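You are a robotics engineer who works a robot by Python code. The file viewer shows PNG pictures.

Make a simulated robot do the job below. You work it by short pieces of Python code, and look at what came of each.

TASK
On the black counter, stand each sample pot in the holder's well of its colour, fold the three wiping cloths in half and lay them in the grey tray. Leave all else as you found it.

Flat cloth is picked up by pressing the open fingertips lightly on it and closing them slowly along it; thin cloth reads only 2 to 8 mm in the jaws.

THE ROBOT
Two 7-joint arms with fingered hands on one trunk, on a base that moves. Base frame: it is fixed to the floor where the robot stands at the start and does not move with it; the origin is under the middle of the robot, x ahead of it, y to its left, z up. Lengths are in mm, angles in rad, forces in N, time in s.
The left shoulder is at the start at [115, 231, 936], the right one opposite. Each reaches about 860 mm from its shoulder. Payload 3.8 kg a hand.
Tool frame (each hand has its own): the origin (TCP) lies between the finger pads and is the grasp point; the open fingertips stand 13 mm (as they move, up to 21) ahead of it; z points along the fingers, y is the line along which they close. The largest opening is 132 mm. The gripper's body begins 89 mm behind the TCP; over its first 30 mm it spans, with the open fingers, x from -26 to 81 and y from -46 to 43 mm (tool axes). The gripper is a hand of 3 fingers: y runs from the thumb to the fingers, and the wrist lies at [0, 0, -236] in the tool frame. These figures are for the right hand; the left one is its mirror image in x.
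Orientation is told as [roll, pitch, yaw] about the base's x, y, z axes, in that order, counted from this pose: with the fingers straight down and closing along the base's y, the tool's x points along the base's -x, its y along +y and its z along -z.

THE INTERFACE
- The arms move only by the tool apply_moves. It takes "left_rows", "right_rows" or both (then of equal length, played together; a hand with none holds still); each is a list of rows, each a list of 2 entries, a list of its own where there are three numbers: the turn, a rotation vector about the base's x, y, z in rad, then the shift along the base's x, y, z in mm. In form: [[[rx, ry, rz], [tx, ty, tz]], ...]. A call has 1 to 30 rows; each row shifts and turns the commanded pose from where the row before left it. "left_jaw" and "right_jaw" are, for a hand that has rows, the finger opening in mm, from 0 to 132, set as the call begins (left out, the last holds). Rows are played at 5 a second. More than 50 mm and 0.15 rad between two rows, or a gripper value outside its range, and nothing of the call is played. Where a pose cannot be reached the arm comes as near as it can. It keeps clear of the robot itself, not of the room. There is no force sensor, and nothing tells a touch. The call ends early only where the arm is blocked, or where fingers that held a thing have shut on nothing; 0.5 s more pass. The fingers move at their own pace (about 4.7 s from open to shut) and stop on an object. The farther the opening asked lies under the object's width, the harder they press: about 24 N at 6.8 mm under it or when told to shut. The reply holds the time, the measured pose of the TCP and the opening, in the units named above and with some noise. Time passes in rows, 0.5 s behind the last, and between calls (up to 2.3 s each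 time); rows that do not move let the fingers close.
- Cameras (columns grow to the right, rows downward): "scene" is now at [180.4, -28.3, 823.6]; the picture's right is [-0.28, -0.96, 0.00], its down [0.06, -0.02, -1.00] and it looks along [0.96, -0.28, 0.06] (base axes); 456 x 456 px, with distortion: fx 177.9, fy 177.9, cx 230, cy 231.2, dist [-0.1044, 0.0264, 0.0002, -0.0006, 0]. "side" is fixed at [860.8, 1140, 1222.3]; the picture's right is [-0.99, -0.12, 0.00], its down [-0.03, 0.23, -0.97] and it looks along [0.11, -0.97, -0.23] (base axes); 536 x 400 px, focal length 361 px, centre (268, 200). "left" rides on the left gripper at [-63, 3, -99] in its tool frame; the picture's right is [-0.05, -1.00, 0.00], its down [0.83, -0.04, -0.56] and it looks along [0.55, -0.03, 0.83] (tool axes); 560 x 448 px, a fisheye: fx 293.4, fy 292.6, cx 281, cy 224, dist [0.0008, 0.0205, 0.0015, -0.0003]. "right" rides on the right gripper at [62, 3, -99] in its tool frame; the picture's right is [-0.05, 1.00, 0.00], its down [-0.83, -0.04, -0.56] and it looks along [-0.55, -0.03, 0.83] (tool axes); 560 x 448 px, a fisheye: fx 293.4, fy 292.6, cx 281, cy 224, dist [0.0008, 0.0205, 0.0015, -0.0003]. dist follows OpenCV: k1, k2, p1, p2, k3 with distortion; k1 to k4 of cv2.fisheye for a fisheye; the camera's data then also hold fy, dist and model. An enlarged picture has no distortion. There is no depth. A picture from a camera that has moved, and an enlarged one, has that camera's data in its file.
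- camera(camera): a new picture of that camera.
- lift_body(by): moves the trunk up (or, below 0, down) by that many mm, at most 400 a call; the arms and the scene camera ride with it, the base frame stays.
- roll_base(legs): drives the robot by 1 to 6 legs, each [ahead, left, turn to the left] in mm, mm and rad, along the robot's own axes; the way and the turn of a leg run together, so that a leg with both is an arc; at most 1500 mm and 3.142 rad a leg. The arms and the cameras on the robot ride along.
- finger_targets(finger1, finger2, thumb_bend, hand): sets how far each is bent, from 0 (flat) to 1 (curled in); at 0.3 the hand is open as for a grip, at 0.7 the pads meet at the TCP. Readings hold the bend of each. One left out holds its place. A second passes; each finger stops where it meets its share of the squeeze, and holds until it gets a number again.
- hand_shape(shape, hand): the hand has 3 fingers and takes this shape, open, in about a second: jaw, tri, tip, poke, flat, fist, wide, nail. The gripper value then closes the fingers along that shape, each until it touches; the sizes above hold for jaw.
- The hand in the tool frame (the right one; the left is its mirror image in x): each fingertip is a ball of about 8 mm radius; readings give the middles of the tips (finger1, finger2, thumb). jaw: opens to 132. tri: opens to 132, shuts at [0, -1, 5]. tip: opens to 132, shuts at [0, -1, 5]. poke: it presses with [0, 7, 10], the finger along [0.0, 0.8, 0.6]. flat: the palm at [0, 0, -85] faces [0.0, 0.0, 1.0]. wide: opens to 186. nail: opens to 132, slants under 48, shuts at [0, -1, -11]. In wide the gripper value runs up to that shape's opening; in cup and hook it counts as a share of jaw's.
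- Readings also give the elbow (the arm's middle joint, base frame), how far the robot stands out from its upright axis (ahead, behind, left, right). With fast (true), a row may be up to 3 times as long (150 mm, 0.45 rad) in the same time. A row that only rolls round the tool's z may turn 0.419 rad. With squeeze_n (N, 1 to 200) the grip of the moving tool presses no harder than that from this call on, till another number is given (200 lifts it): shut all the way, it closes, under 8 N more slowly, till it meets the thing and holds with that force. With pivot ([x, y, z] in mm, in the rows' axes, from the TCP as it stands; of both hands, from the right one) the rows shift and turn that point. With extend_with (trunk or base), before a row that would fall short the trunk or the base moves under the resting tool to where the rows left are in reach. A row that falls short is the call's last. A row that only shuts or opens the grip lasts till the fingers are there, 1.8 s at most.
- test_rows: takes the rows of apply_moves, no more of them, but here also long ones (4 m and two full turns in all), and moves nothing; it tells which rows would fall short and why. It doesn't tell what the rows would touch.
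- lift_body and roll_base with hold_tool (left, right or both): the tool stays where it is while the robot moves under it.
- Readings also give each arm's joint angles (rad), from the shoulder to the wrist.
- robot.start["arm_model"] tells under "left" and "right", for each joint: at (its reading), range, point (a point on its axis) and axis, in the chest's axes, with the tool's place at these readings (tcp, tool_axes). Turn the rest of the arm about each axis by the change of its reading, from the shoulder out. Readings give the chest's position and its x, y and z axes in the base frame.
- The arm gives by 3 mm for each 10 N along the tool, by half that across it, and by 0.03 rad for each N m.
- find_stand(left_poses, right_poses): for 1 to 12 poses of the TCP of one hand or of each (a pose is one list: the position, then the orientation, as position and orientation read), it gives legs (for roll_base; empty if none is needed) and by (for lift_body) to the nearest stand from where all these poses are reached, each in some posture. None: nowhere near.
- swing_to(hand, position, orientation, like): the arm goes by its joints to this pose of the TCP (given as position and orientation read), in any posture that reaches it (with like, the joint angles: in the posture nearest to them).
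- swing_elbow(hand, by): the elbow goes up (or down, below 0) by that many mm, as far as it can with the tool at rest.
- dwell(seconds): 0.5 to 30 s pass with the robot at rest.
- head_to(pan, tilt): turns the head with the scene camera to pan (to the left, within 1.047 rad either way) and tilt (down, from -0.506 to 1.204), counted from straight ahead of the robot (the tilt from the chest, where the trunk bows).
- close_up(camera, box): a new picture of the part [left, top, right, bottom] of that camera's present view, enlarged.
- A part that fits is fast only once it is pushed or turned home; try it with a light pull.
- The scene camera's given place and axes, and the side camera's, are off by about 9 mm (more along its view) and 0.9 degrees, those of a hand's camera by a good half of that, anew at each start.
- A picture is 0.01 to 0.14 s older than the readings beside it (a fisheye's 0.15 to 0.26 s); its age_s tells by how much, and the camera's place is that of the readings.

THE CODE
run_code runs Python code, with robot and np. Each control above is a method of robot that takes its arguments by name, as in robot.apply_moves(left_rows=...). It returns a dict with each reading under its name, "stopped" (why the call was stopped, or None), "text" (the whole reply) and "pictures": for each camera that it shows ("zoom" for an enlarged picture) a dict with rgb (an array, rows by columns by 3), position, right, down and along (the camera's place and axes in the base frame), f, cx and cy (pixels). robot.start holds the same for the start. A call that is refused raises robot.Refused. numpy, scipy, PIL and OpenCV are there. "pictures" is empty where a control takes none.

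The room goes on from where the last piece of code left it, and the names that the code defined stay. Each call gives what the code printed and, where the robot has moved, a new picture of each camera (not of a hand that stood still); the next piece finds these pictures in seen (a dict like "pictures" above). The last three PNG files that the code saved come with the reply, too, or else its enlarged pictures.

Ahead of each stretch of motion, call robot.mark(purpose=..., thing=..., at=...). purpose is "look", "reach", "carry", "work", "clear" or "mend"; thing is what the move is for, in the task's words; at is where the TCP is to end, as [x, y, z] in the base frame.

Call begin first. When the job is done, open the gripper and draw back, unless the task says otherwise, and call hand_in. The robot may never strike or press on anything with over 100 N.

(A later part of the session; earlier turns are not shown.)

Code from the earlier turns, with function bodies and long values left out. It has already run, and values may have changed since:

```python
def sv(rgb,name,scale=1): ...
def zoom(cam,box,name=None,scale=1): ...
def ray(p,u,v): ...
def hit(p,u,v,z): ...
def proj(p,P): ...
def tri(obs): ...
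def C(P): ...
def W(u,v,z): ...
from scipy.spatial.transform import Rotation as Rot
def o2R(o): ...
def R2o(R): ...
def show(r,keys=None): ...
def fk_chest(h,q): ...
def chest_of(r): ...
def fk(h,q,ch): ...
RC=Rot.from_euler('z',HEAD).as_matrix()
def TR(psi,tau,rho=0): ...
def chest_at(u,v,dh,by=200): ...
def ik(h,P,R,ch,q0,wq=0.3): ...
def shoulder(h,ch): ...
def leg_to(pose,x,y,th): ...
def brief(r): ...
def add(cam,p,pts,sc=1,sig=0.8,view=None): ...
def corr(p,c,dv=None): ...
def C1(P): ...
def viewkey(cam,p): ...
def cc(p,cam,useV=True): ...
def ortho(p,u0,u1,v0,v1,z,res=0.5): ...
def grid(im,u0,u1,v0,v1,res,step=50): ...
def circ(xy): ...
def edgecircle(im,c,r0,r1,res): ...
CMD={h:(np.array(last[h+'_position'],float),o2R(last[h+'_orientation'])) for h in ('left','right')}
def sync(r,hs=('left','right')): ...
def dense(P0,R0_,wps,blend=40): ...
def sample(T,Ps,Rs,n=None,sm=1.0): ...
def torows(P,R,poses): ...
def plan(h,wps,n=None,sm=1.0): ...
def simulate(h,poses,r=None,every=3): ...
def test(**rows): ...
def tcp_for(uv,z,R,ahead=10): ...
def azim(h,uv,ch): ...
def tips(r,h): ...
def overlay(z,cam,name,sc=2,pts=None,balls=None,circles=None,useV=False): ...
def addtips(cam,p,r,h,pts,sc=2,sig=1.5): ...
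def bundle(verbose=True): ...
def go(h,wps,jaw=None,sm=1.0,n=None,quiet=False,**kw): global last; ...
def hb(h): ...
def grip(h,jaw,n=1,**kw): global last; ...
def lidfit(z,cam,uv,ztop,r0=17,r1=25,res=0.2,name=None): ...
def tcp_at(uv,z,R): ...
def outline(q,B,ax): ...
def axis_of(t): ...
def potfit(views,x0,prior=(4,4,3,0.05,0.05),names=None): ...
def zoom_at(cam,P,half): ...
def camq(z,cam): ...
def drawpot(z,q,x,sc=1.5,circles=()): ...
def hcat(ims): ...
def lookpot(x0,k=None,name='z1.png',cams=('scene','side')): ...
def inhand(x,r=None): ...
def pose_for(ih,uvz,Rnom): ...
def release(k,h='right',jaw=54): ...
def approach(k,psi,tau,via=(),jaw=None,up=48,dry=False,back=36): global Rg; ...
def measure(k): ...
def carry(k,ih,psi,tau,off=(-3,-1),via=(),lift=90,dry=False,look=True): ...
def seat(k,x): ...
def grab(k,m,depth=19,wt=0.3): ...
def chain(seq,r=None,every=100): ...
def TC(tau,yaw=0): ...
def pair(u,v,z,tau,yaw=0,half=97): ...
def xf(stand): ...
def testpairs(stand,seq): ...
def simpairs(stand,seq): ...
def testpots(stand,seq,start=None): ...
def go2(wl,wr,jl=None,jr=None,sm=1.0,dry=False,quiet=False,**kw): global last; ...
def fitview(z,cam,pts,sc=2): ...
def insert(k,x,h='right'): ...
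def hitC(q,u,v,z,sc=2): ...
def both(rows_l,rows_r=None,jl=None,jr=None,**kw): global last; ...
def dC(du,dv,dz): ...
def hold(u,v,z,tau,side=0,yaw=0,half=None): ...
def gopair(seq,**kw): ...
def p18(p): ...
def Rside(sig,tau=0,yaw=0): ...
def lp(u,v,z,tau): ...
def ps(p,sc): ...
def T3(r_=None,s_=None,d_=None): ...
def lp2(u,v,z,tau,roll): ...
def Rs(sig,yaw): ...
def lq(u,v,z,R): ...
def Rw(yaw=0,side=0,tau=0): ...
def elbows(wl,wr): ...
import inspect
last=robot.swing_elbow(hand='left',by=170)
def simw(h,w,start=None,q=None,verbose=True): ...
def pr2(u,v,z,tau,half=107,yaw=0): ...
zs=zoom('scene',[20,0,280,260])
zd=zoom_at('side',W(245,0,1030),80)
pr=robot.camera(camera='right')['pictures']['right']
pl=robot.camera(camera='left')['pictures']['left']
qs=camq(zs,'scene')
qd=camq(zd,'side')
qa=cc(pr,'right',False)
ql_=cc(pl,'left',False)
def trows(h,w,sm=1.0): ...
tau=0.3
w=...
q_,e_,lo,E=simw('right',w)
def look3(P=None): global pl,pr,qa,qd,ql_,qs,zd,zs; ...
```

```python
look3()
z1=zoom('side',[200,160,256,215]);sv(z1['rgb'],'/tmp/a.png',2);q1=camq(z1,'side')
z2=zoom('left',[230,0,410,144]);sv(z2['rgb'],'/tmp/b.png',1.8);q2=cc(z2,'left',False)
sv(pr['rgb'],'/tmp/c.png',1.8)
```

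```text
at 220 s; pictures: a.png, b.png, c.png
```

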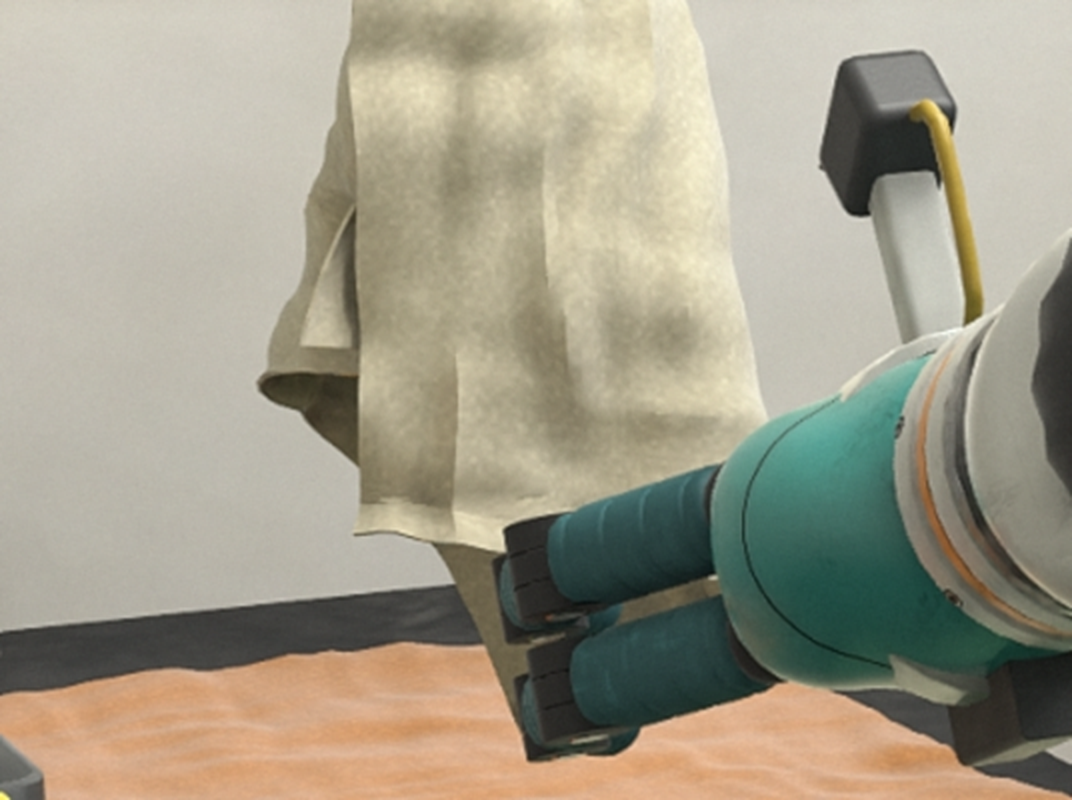

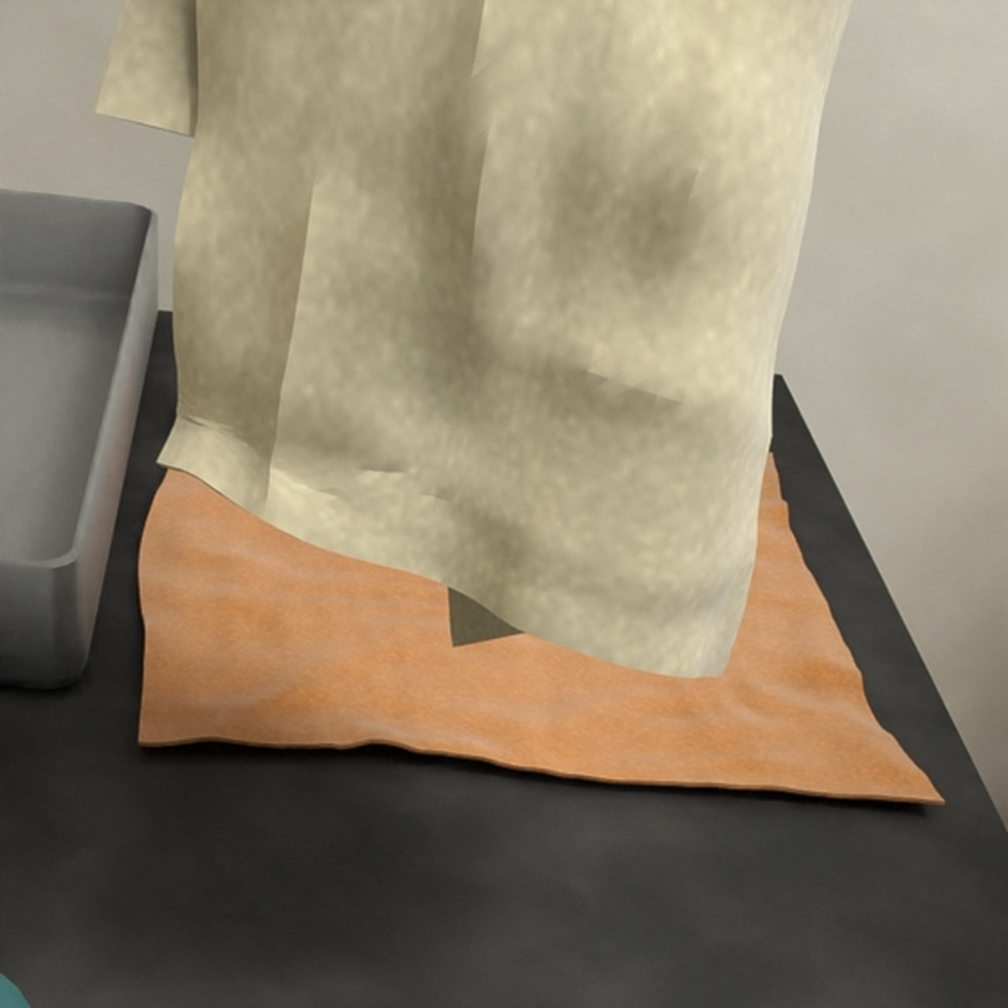

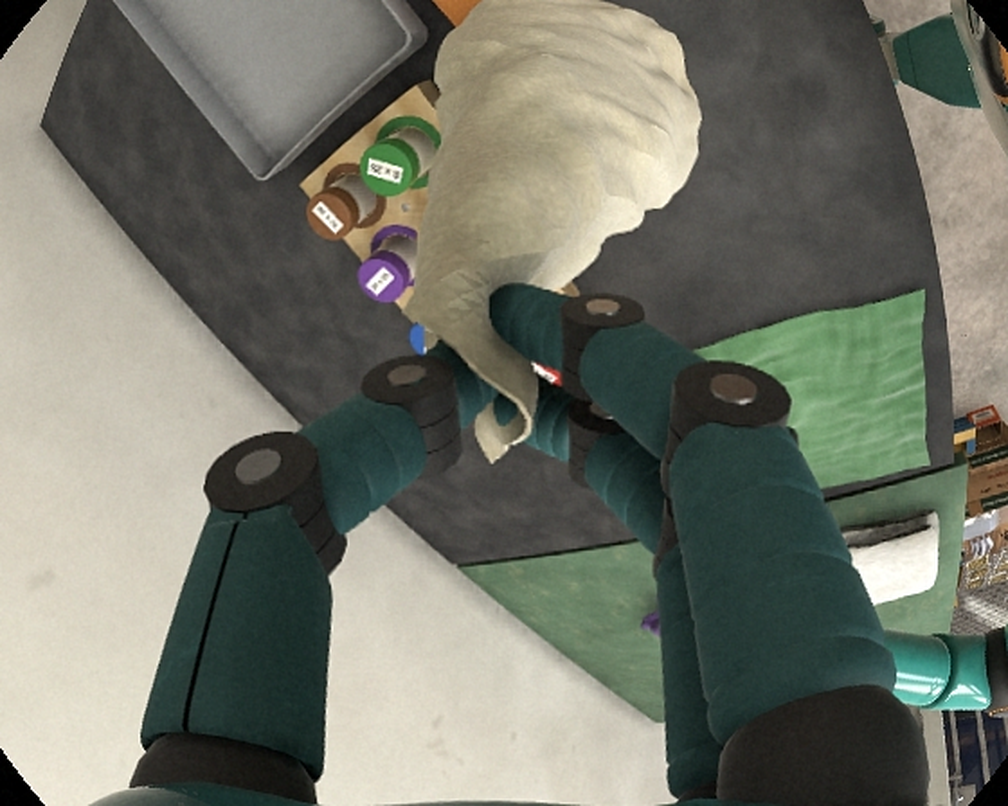

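```python
def t2(p1,p2):
    X,e=tri([(q1,*ps(p1,2)),(q2,*ps(p2,1.8))]);return C1(X),e
print('D',t2((355,533),(157,463)))
print('A',t2((301,346),(96,113)))
print('crease bottom',t2((455,540),(266,520)))
print('crease top',t2((457,355),(315,180)))
print('D edge',t2((360,500),(177,415)))
sv(zs['rgb'],'/tmp/a.png',2)
```

```text
D (array([283.3, -17.2, 965.7]), [0.3, 0.3])
A (array([ 292.1,  -23.5, 1007.3]), [0.3, 0.3])
crease bottom (array([264.5,  -4.1, 964.5]), [0.1, 0.1])
crease top (array([ 260. ,  -12.6, 1004.7]), [0.5, 0.5])
D edge (array([280.4, -21.5, 971.7]), [0.0, 0.0])
at 220 s; pictures: a.png
```

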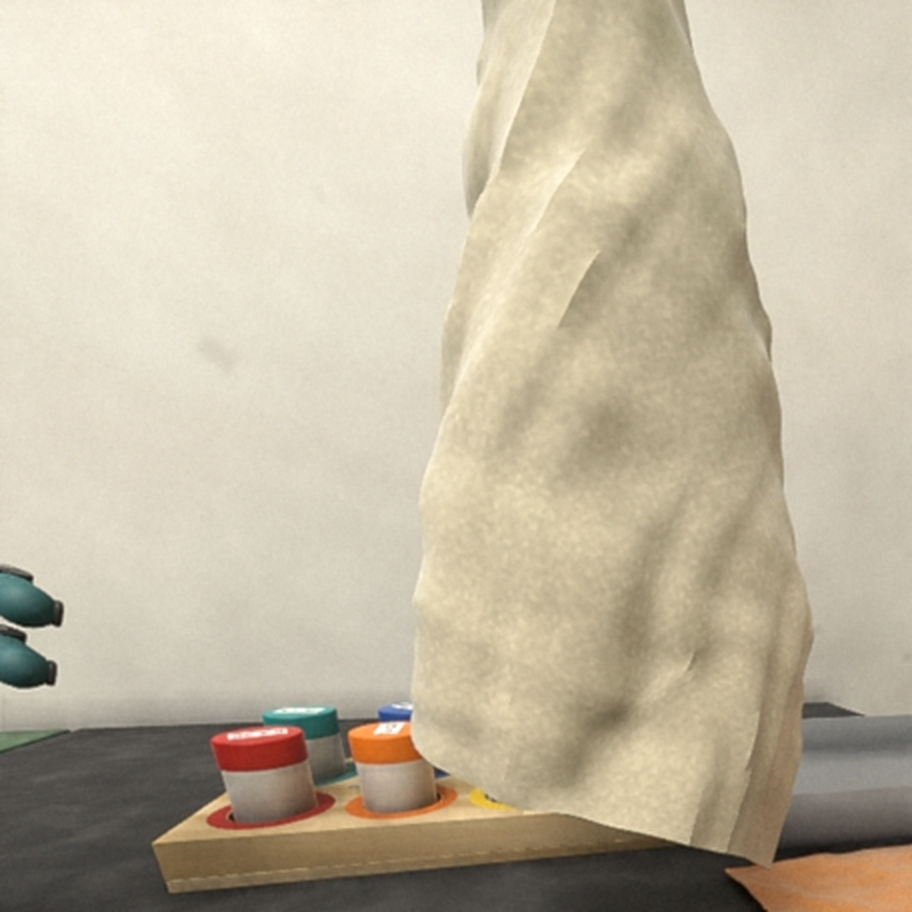

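```python
for psi,tau,P in ((2.45,0.8,(215,-45,1190)),(2.6,0.8,(200,-45,1185)),(2.3,0.85,(215,-45,1190))):
    w=[(W(*P),TR(psi,tau,np.pi/2),30)]
    simw('right',w);rows=trows('right',w);print(len(rows),robot.test_rows(right_rows=rows[:30])['text'])
```

```text
right lowest elbow, wrist [1225. 1355.] err 0.0 max dq 0.08 end q [ 2.14  0.69 -0.99  1.19  2.54 -1.89 -1.26] elb [ 146. -335. 1225.]
10 every row is in reach
right fingertips at the last pose, as now bent (base frame): [[1128.0, -35.0, 1189.0], [1131.0, -11.0, 1190.0], [1139.0, -24.0, 1181.0]]
right lowest elbow, wrist [1224. 1350.] err 0.0 max dq 0.09 end q [ 2.14  0.64 -1.    1.18  2.56 -1.97 -1.35] elb [ 151. -322. 1224.]
10 every row is in reach
right fingertips at the last pose, as now bent (base frame): [[1117.0, -44.0, 1184.0], [1116.0, -20.0, 1185.0], [1126.0, -32.0, 1176.0]]
right lowest elbow, wrist [1216. 1346.] err 0.0 max dq 0.08 end q [ 2.09  0.77 -0.97  1.3   2.56 -1.76 -1.15] elb [ 138. -363. 1216.]
11 every row is in reach
right fingertips at the last pose, as now bent (base frame): [[1127.0, -33.0, 1189.0], [1133.0, -10.0, 1191.0], [1138.0, -24.0, 1181.0]]
at 220 s; pictures: scene, side
```

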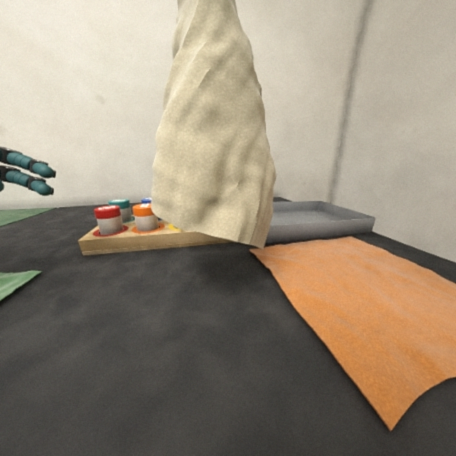

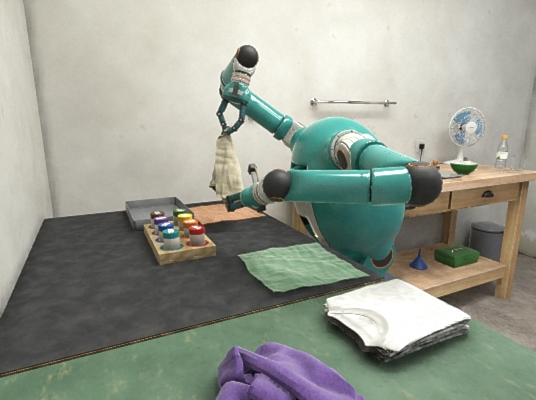

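```python
w=[(W(215,-45,1190),TR(2.5,0.8,np.pi/2),30)]
robot.mark(purpose='mend',thing='white wiping cloth: open it toward the left hand',at=[float(x) for x in w[-1][0]])
r=go('right',w)
look3()
```

```text
t 222.7 right [ 214.7  -46.  1190.4] err [-0.3 -1.   0.4] [-0.003 -0.     0.001] w 0.0 q [2.157, 0.663, -1.011, 1.145, 2.553, -1.936, -1.311] elb [ 149. -325. 1227.] tips [[12.9, 4.4, 7.2], [-12.7, 6.5, 6.4], [-0.5, -6.6, 6.4]] chest [809.8, -182.6, 1116.4]
at 223 s; pictures: scene, right, side, a.png, b.png, c.png
```

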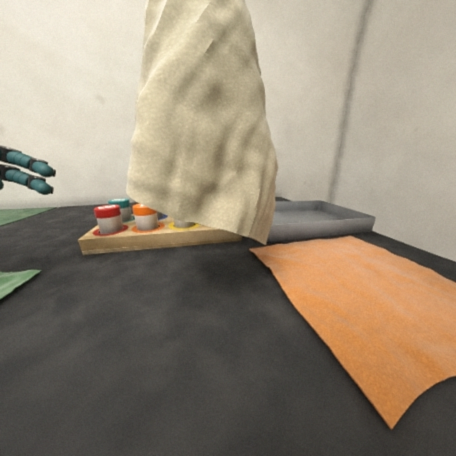

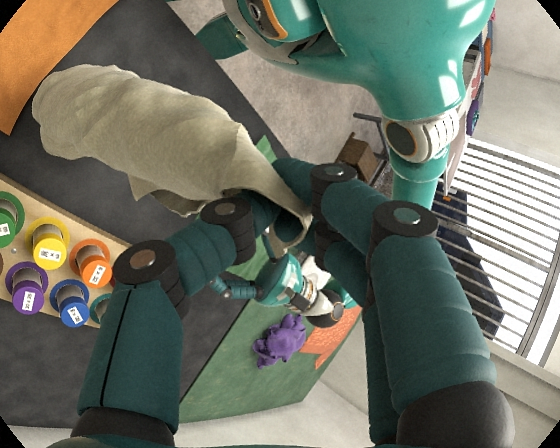

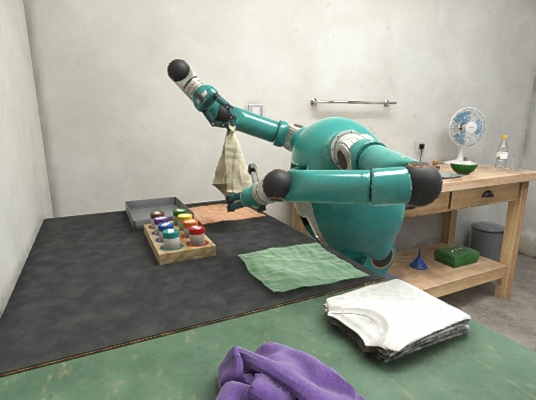

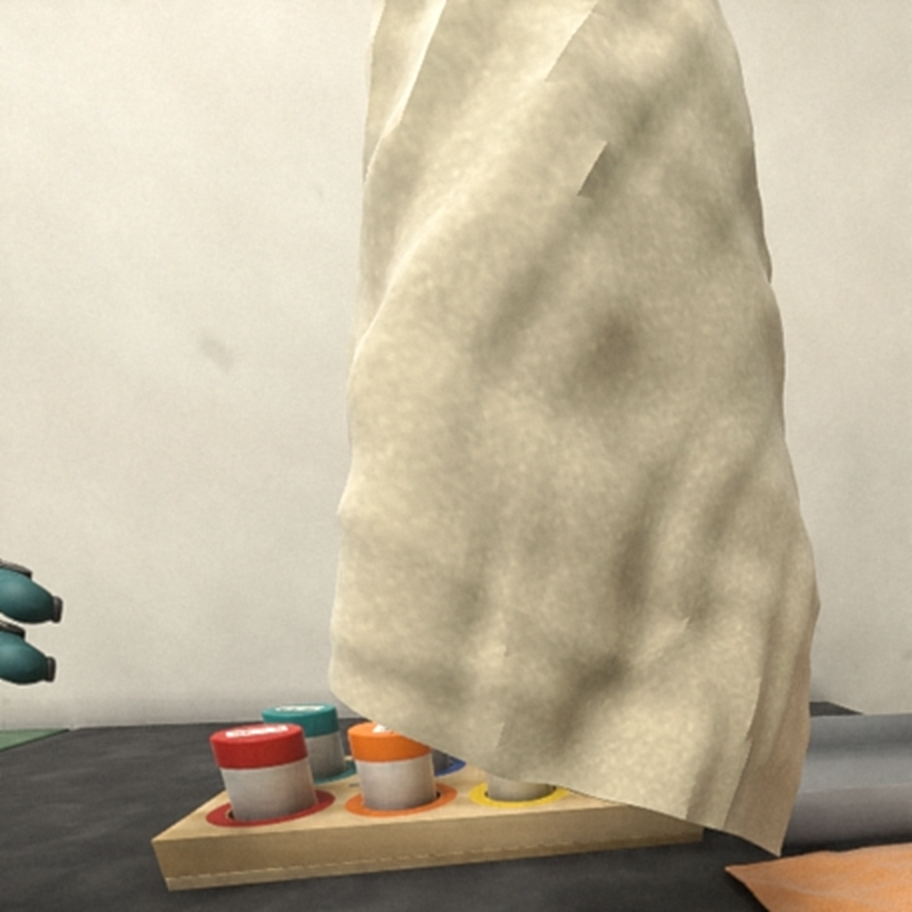

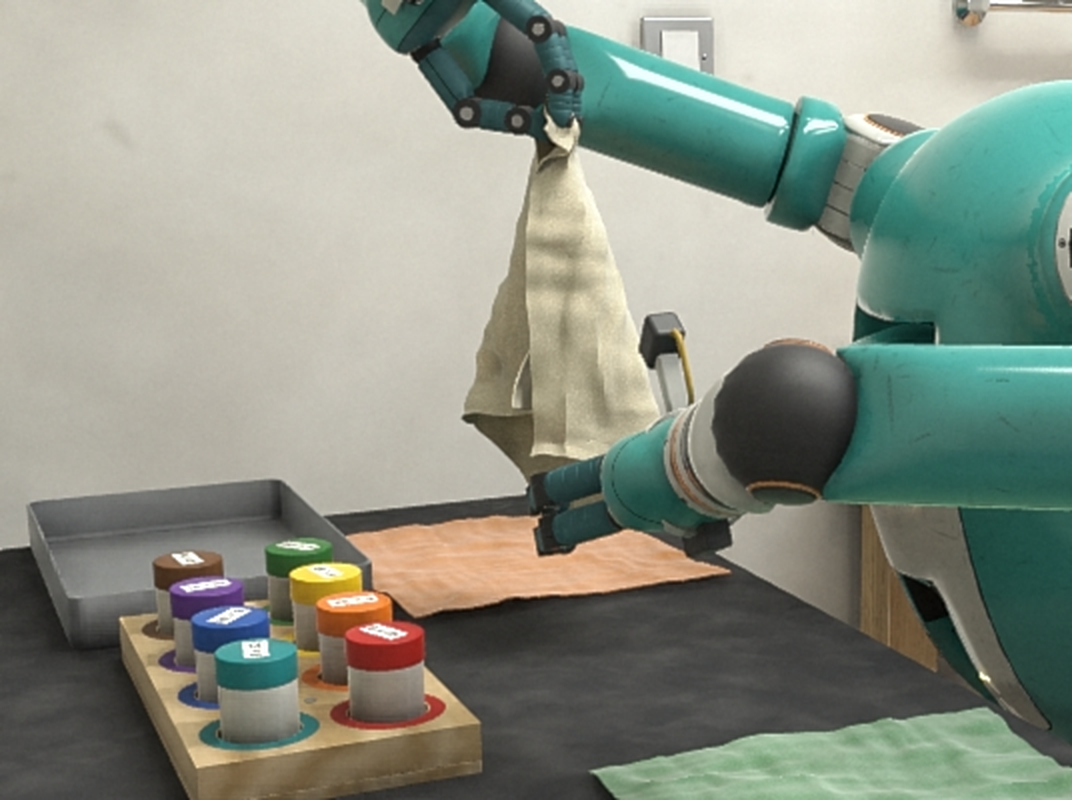

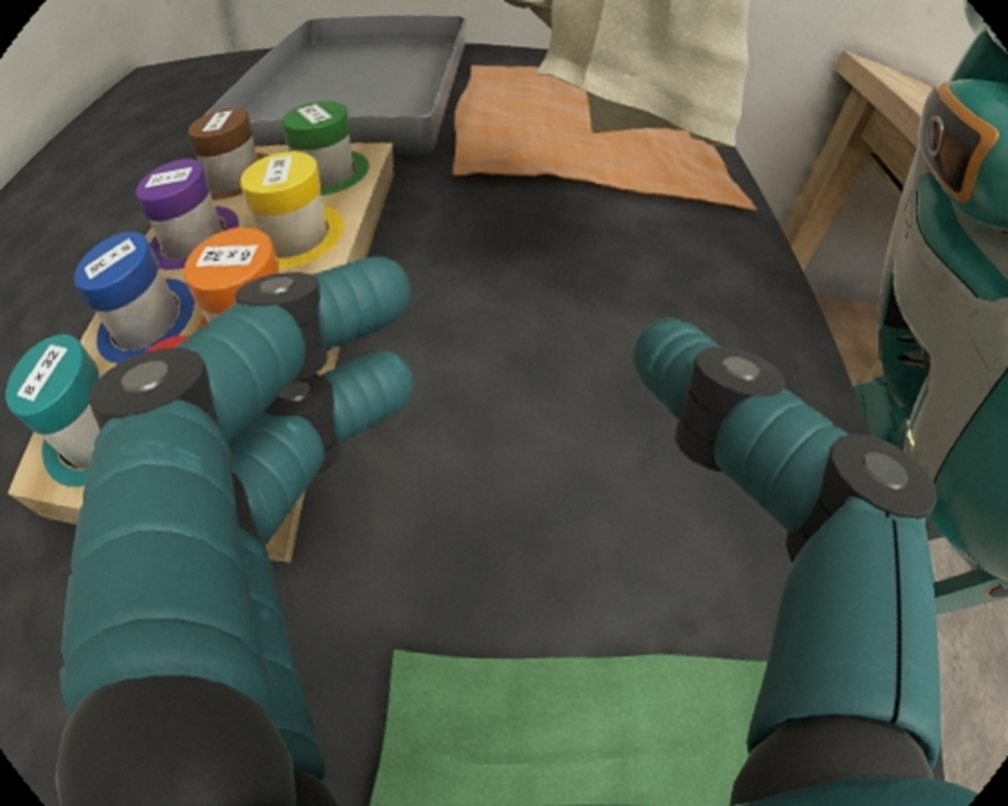

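```python
z1=zoom('side',[204,155,270,205]);sv(z1['rgb'],'/tmp/a.png',2);q1=camq(z1,'side')
z2=zoom('left',[260,0,440,144]);sv(z2['rgb'],'/tmp/b.png',1.8);q2=cc(z2,'left',False)
def Ryl(yaw,lean,az):
    "TC turned by yaw about the upright, then fingers leaned toward azimuth az"
    return TR(az,lean,np.pi/2-(yaw-az))
for yaw in (4.1,4.35):
  for lean,az in ((0.3,0.8),(0.5,1.6),(0.6,2.2)):
    w=[(W(235,-40,1185),Ryl((2.5+yaw)/2,(0.8+lean)/2,(2.5+az)/2),30),(W(245,-35,1185),Ryl(yaw,lean,az),30)]
    print(yaw,lean,az);simw('right',w);rows=trows('right',w);print(len(rows),robot.test_rows(right_rows=rows[:30])['text'][:150])
```

```text
4.1 0.3 0.8
right lowest elbow, wrist [1224. 1357.] err 0.0 max dq 0.1 end q [ 2.23  0.71 -0.85  1.64  1.83 -1.82 -2.74] elb [ 134. -334. 1258.]
18 every row is in reach
right fingertips at the last pose, as now bent (base frame): [[1170.0, -2.0, 1177.0], [1146.0, -3.0, 1177.0], [1158.0, 9.0, 1181
4.1 0.5 1.6
right lowest elbow, wrist [1207. 1356.] err 0.0 max dq 0.11 end q [ 2.05  0.73 -0.69  1.56  1.98 -1.75 -2.8 ] elb [ 142. -358. 1207.]
16 every row is in reach
right fingertips at the last pose, as now bent (base frame): [[1166.0, -1.0, 1173.0], [1143.0, -3.0, 1181.0], [1156.0, 9.0, 1182
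4.1 0.6 2.2
right lowest elbow, wrist [1200. 1355.] err 0.0 max dq 0.12 end q [ 2.06  0.59 -0.69  1.23  2.14 -1.95 -2.85] elb [ 159. -316. 1200.]
15 every row is in reach
right fingertips at the last pose, as now bent (base frame): [[1163.0, -2.0, 1172.0], [1144.0, -4.0, 1185.0], [1155.0, 9.0, 1181
4.35 0.3 0.8
right lowest elbow, wrist [1219. 1357.] err 0.0 max dq 0.11 end q [ 2.22  0.69 -0.82  1.64  1.81 -1.85 -2.98] elb [ 137. -331. 1252.]
19 every row is in reach
right fingertips at the last pose, as now bent (base frame): [[1170.0, 1.0, 1178.0], [1147.0, -5.0, 1176.0], [1156.0, 9.0, 1181.
4.35 0.5 1.6
right lowest elbow, wrist [1167. 1356.] err 0.0 max dq 0.13 end q [ 1.95  0.56 -0.44  1.55  1.8  -1.94 -2.98] elb [ 162. -324. 1167.]
18 every row is in reach
right fingertips at the last pose, as now bent (base frame): [[1168.0, 2.0, 1174.0], [1145.0, -5.0, 1179.0], [1155.0, 9.0, 1183.
4.35 0.6 2.2
right lowest elbow, wrist [1177. 1355.] err 11.4 max dq 0.12 end q [ 1.99  0.54 -0.54  1.29  2.04 -1.99 -2.98] elb [ 164. -311. 1177.]
17 every row is in reach
right fingertips at the last pose, as now bent (base frame): [[1165.0, 1.0, 1172.0], [1145.0, -7.0, 1184.0], [1154.0, 9.0, 1182.
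at 226 s; pictures: scene, side, a.png, b.png
```

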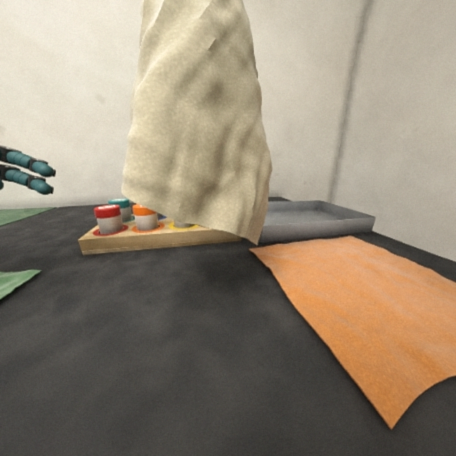

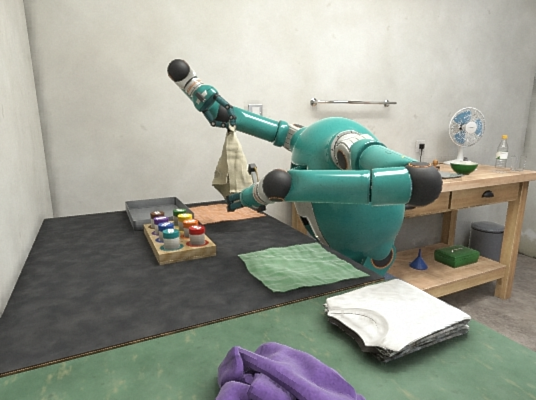

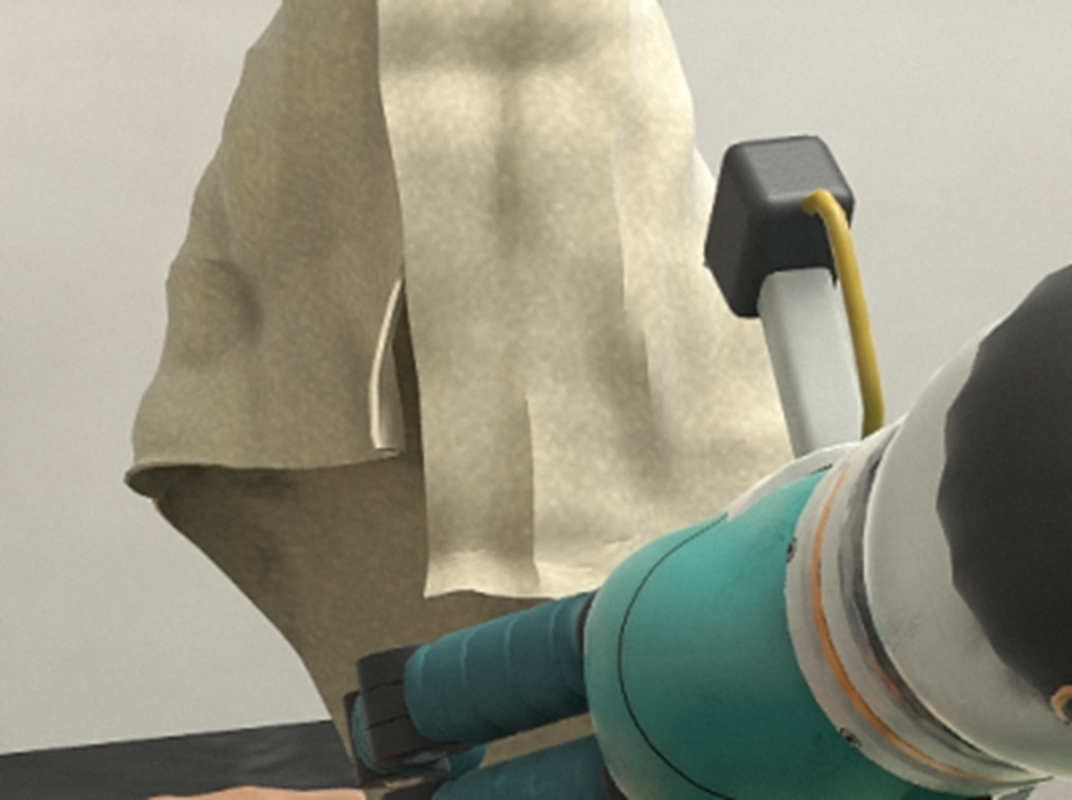

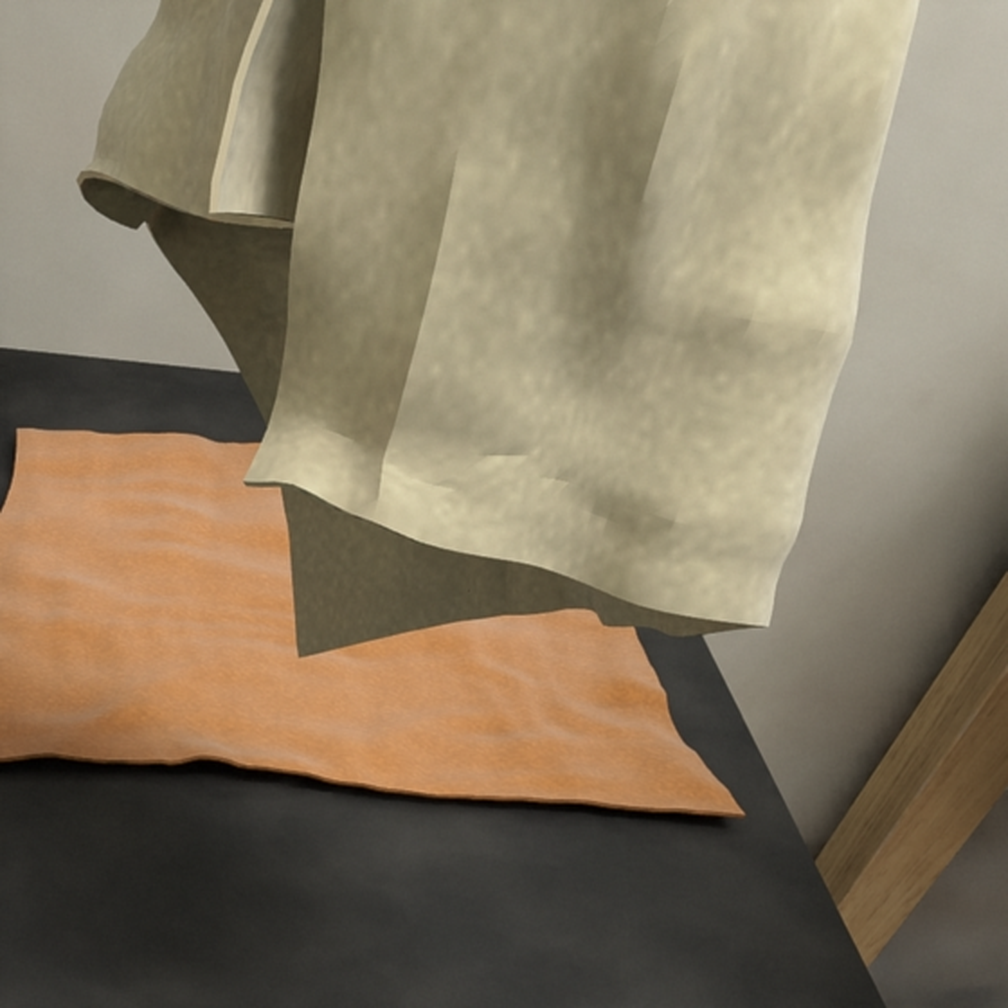

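```python
print('D',t2((425,597),(244,484)))
print('crease bottom',t2((537,597),(378,524)))
print('crease top',t2((527,398),(457,152)))
print('A',t2((374,450),(210,213)))
print('far fold',t2((126,478),(78,180)))
print('far notch',t2((155,505),(140,226)))
print(C1(tips(last,'right').mean(0)))
```

```text
D (array([242.2,   7.1, 980.3]), [0.1, 0.1])
crease bottom (array([221.7,  16.2, 980.1]), [0.2, 0.2])
crease top (array([ 221.4,   11.3, 1020.3]), [0.6, 0.6])
A (array([ 251.7,    5.5, 1011.1]), [0.4, 0.4])
far fold (array([273.4, -90.9, 990.9]), [0.2, 0.2])
far notch (array([ 260.7, -111.7,  980. ]), [0.2, 0.2])
[ 210.1  -42.5 1186.8]
at 226 s; pictures: none, as the robot has not moved
```

```python
def RL(sig,yaw): return Rot.from_euler('z',yaw).as_matrix()@Rside(sig)
yaw=4.2
wr=[(W(238,-40,1190),Ryl((2.5+yaw)/2,0.5,1.7),30),(W(255,-35,1190),Ryl(yaw,0.3,0.8),30)]
simw('right',wr)
for sig,yl in ((-1.2,-0.3),(-1.35,-0.3),(-1.35,-0.1),(-1.1,-0.3)):
    wl=[(W(228,75,992),RL(sig,yl),15)];print(sig,yl)
    q_,e_,_,_=simw('left',wl)
    simw('left',[(W(196,-32,997),RL(sig,yl),15)],e_,q_)
```

```text
right lowest elbow, wrist [1228. 1358.] err 0.0 max dq 0.11 end q [ 2.24  0.69 -0.84  1.59  1.81 -1.84 -2.87] elb [ 136. -329. 1257.]
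-1.2 -0.3
left lowest elbow, wrist [1044. 1066.] err 0.0 max dq 0.1 end q [ 0.68  1.37 -0.24  2.07 -0.68  1.05 -2.75] elb [  94.  506. 1044.]
left lowest elbow, wrist [1026. 1078.] err 0.0 max dq 0.05 end q [ 1.01  1.21 -0.56  2.22 -0.99  0.8  -2.39] elb [ 156.  453. 1026.]
-1.35 -0.3
left lowest elbow, wrist [1011. 1044.] err 0.0 max dq 0.09 end q [ 0.59  1.28 -0.2   2.03 -0.61  1.06 -2.85] elb [  83.  502. 1011.]
left lowest elbow, wrist [ 996. 1044.] err 0.0 max dq 0.04 end q [ 0.89  1.15 -0.5   2.19 -0.87  0.77 -2.57] elb [140. 455. 996.]
-1.35 -0.1
left lowest elbow, wrist [1030. 1044.] err 0.0 max dq 0.05 end q [ 0.4   1.36 -0.08  2.18 -0.63  0.8  -2.81] elb [  49.  525. 1030.]
left lowest elbow, wrist [1029. 1044.] err 0.0 max dq 0.07 end q [ 0.88  1.31 -0.6   2.35 -1.    0.43 -2.41] elb [ 126.  482. 1034.]
-1.1 -0.3
left lowest elbow, wrist [1063. 1067.] err 0.0 max dq 0.12 end q [ 0.75  1.42 -0.28  2.1  -0.74  1.05 -2.66] elb [ 101.  505. 1063.]
left lowest elbow, wrist [1042. 1099.] err 0.0 max dq 0.05 end q [ 1.1   1.22 -0.58  2.23 -1.07  0.86 -2.26] elb [ 167.  447. 1042.]
at 226 s; pictures: none, as the robot has not moved
```

```python
RLg=RL(-1.2,-0.3)
wl=[(W(245,120,984),RL(-1.2,-0.15),15),(W(228,78,992),RLg,15)]
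robot.mark(purpose='mend',thing='white wiping cloth: bring its second corner to the left hand',at=[float(x) for x in wl[-1][0]])
r=go2(wl,wr,jl=34)
look3()
```

```text
t 230.2 left [226.6  77.8 992. ] err [-1.4 -0.2  0. ] [0.002 0.002 0.008] w 33.8 q [0.627, 1.272, -0.126, 2.08, -0.784, 1.117, -2.649] elb [  88.  500. 1014.] tips [[-12.7, 25.3, 4.9], [11.9, 25.7, 5.2], [-0.4, -26.5, 3.7]] chest [809.7, -182.6, 1116.5]
t 230.2 right [ 254.2  -35.8 1189.9] err [-0.8 -0.8 -0.1] [0.001 0.003 0.   ] w 0.0 q [2.231, 0.691, -0.833, 1.588, 1.812, -1.843, -2.869] elb [ 136. -329. 1256.] tips [[12.9, 4.4, 7.2], [-12.7, 6.5, 6.4], [-0.5, -6.6, 6.4]] chest [809.7, -182.6, 1116.5]
at 230 s; pictures: scene, right, left, side, a.png, b.png, c.png
```

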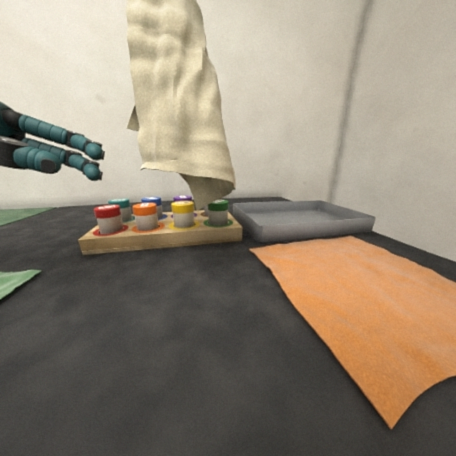

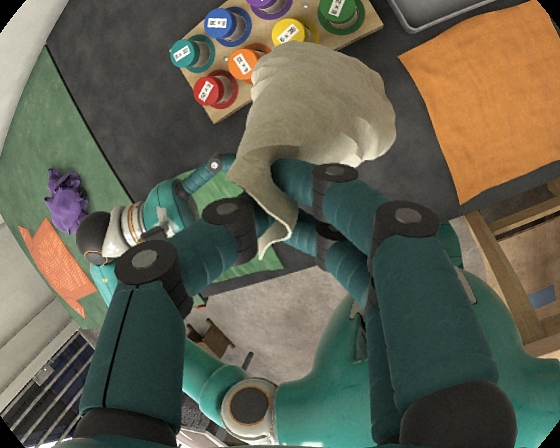

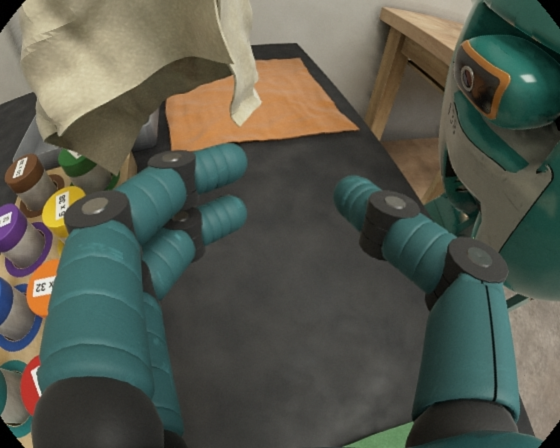

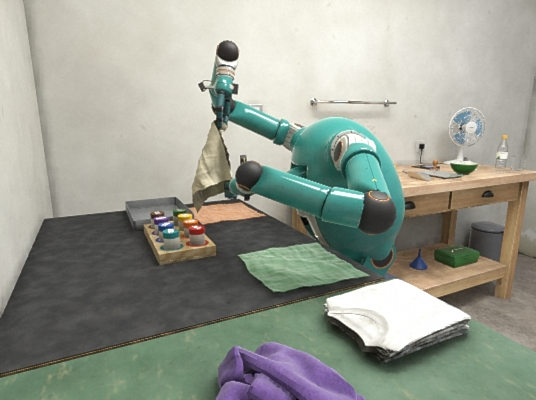

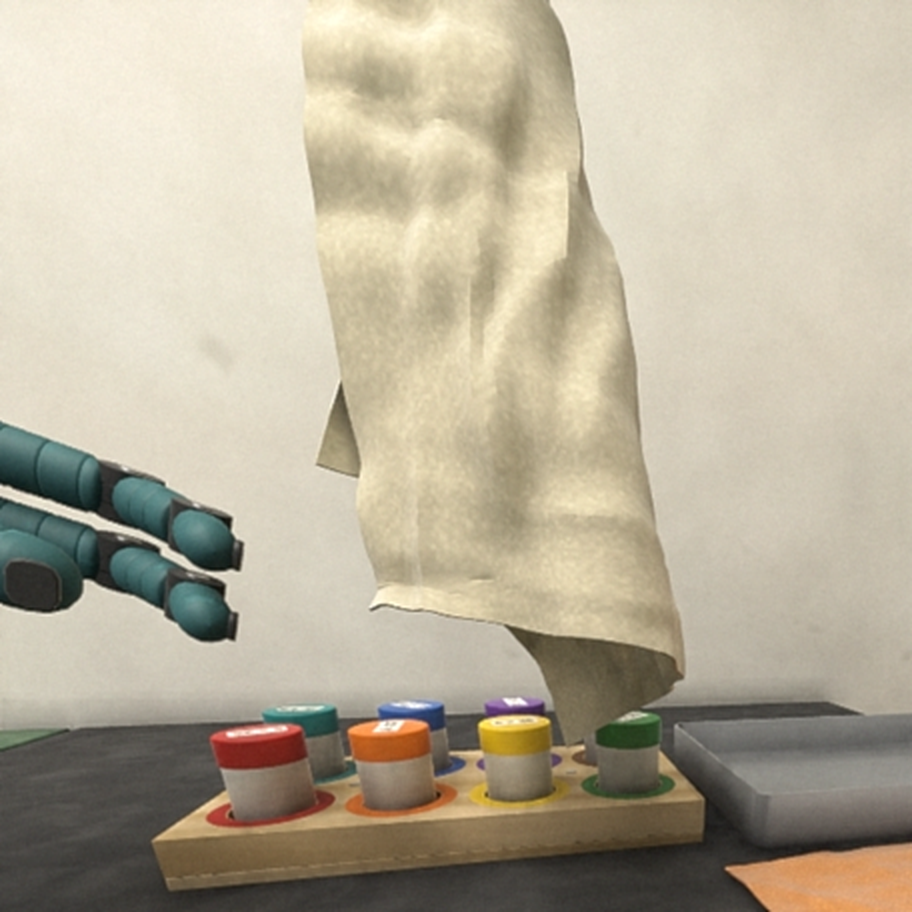

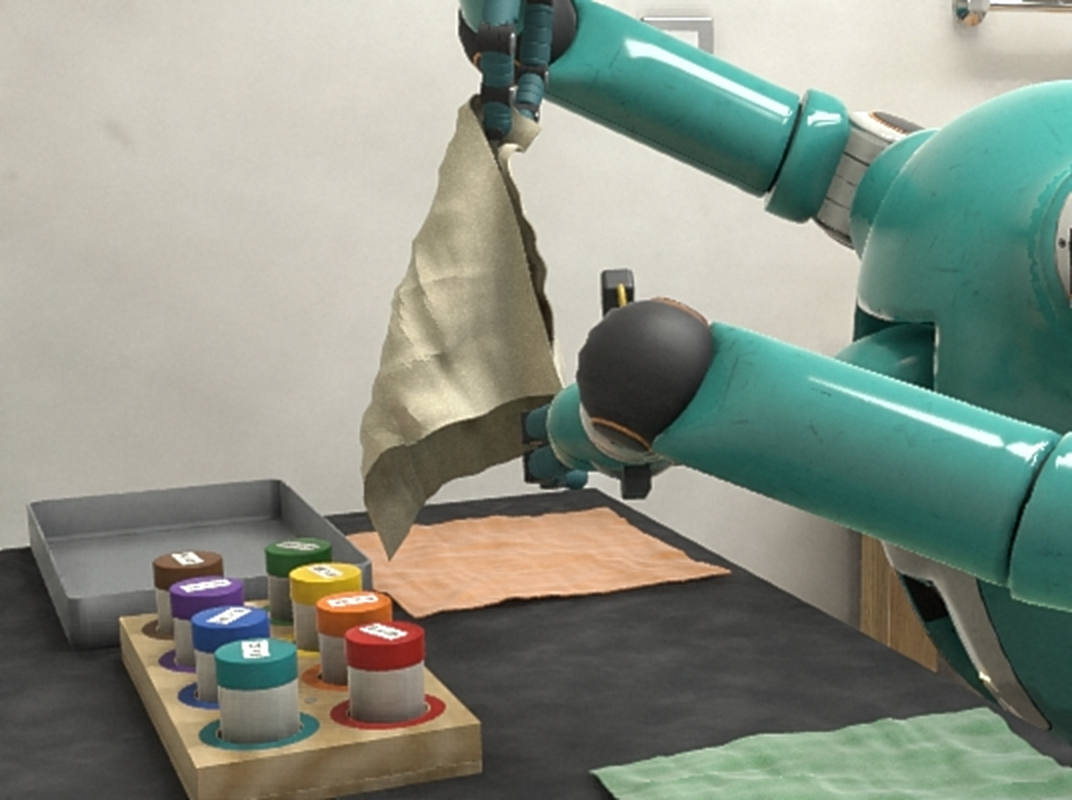

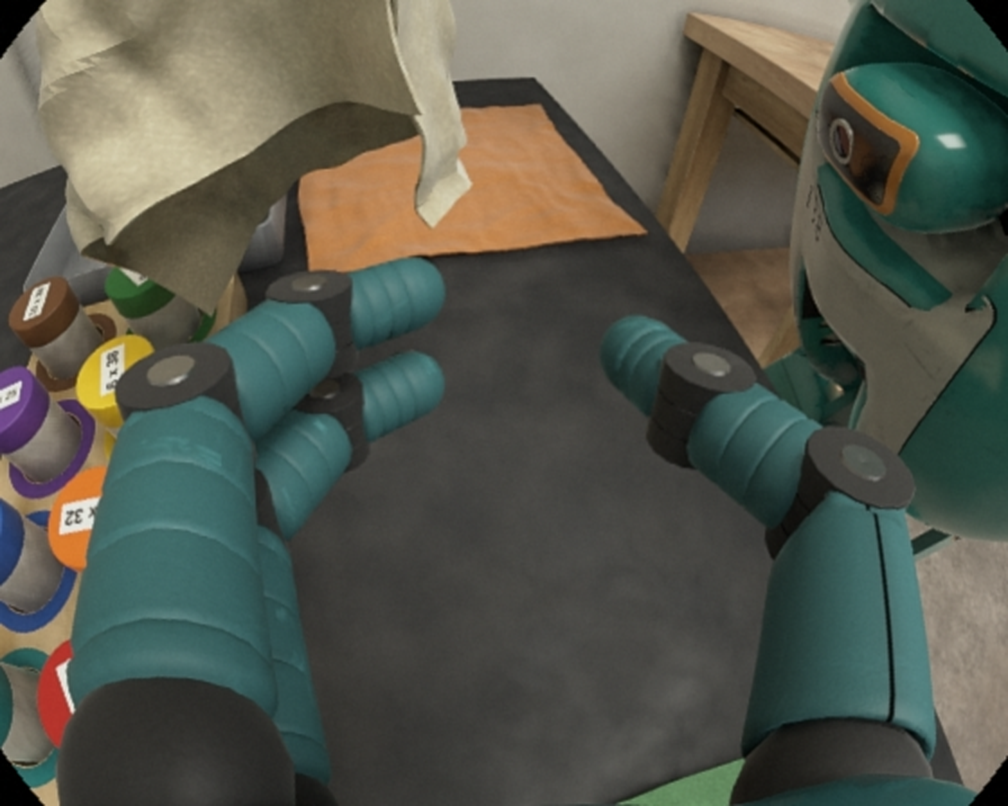

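```python
zs=zoom('scene',[60,90,220,250]);qs=camq(zs,'scene')
overlay(zs,'scene','/tmp/a.png',sc=2,balls=list(tips(last,'left')))
z2=zoom('left',[150,0,350,200]);q2=cc(z2,'left',False);sv(z2['rgb'],'/tmp/b.png',1.8)
print(np.round([C1(t) for t in tips(last,'left')],1)); print(proj(qs,tips(last,'left'))*2)
```

```text
[[ 248.2   61.7 1002. ]
 [ 251.1   69.9  979. ]
 [ 200.2   82.   991.1]]
[[219.868 369.937]
 [212.116 491.078]
 [-73.061 417.96 ]]
at 231 s; pictures: a.png, b.png
```

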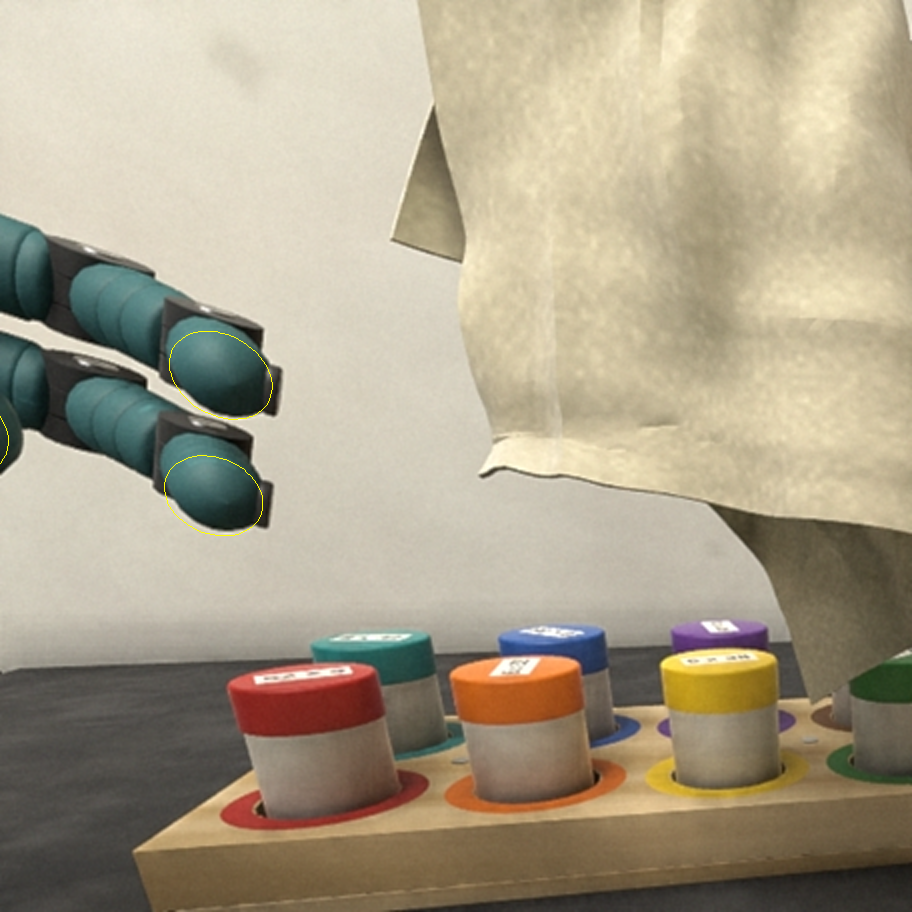

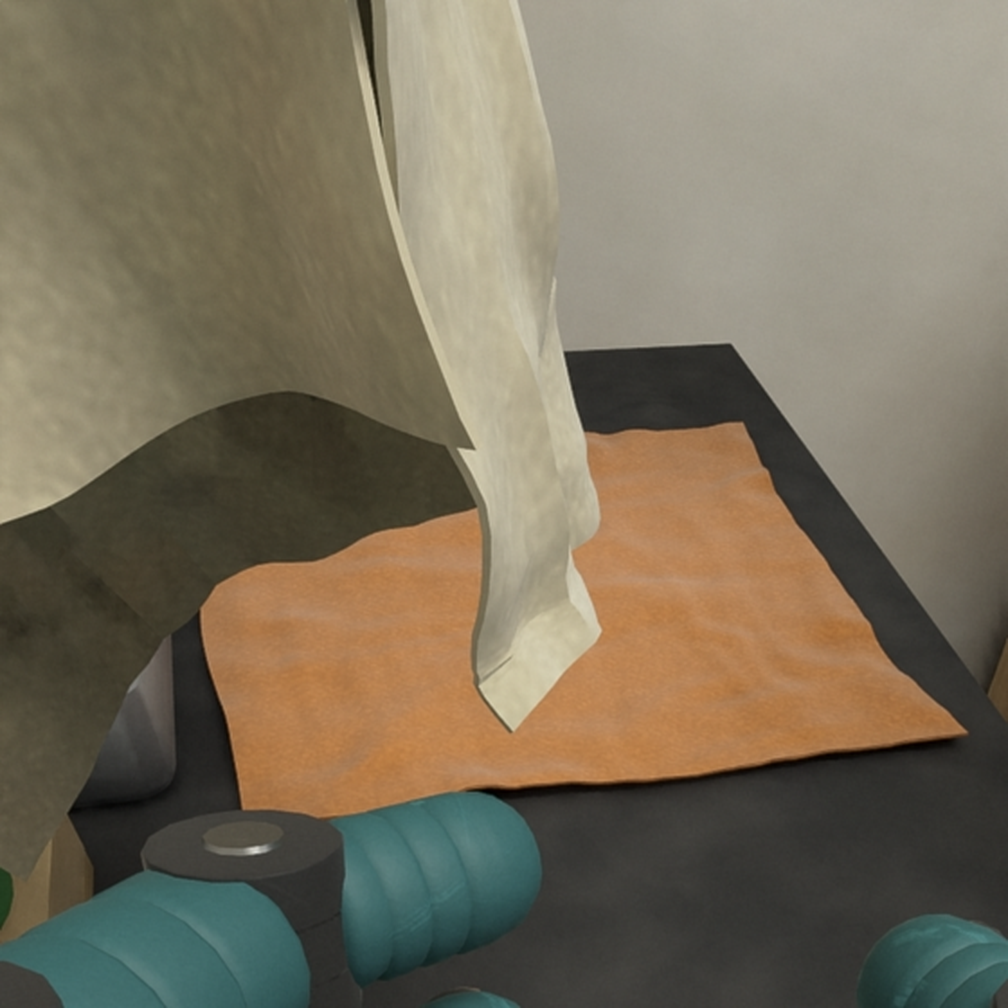

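```python
def t3(p1,p2):
    X,e=tri([(qs,*ps(p1,2)),(q2,*ps(p2,1.8))]);return X,e
for nm,p1,p2 in (('D',(479,476),(513,731)),('Dedge',(494,437),(476,684)),('crease',(560,476),(600,633)),('creaseup',(559,437),(568,600)),('A',(391,239),(475,450)),('edge up',(460,300),(487,540))):
    X,e=t3(p1,p2);print(nm,C1(X),e,'tool',np.round((X-CMD['left'][0])@CMD['left'][1],1))
print(np.round(RC.T@CMD['left'][1],2))
```

```text
D [234.4  14.3 983.2] [0.6, 0.6] tool [-13.2  25.   58.2]
Dedge [238.8  11.5 990.2] [0.1, 0.1] tool [-20.2  29.9  56.9]
crease [217.3  -4.1 984.2] [1.2, 1.2] tool [-22.3  14.1  78.9]
creaseup [222.4  -3.9 990.8] [0.7, 0.7] tool [-27.8  18.8  74.9]
A [ 237.4   23.5 1025.2] [0.3, 0.3] tool [-48.8  25.1  33.9]
edge up [ 235.9   14.  1013.2] [2.0, 2.0] tool [-41.1  26.5  47.1]
[[ 0.11  0.96 -0.28]
 [ 0.35 -0.3  -0.89]
 [-0.93  0.   -0.36]]
at 231 s; pictures: none, as the robot has not moved
```

```python
wl=[(W(243,42,989),RLg,14),(W(231,2,990),RLg,10),(W(227,-3,1000),RLg,6)]
q_,e_,lo,E=simw('left',wl);assert E<1 and min(lo)>985
robot.mark(purpose='mend',thing='white wiping cloth: pinch its second corner',at=[float(x) for x in wl[-1][0]])
r=go('left',wl)
zs=zoom('scene',[80,90,220,230]);qs=camq(zs,'scene');sv(zs['rgb'],'/tmp/a.png',2)
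z2=zoom('left',[170,70,410,310]);q2=cc(z2,'left',False);sv(z2['rgb'],'/tmp/b.png',1.8)
```

```text
left lowest elbow, wrist [ 998. 1075.] err 0.0 max dq 0.05 end q [ 0.91  1.15 -0.37  2.11 -0.96  1.   -2.44] elb [ 144.  453. 1001.]
t 233.9 left [ 225.8   -3.6 1000.7] err [-1.2 -0.6  0.7] [-0.     0.002  0.005] w 33.8 q [0.913, 1.157, -0.375, 2.115, -0.96, 0.979, -2.436] elb [ 145.  456. 1004.] tips [[-12.7, 25.3, 4.9], [11.9, 25.7, 5.2], [-0.4, -26.5, 3.7]] chest [810.0, -182.5, 1115.8]
at 234 s; pictures: scene, left, side, a.png, b.png
```

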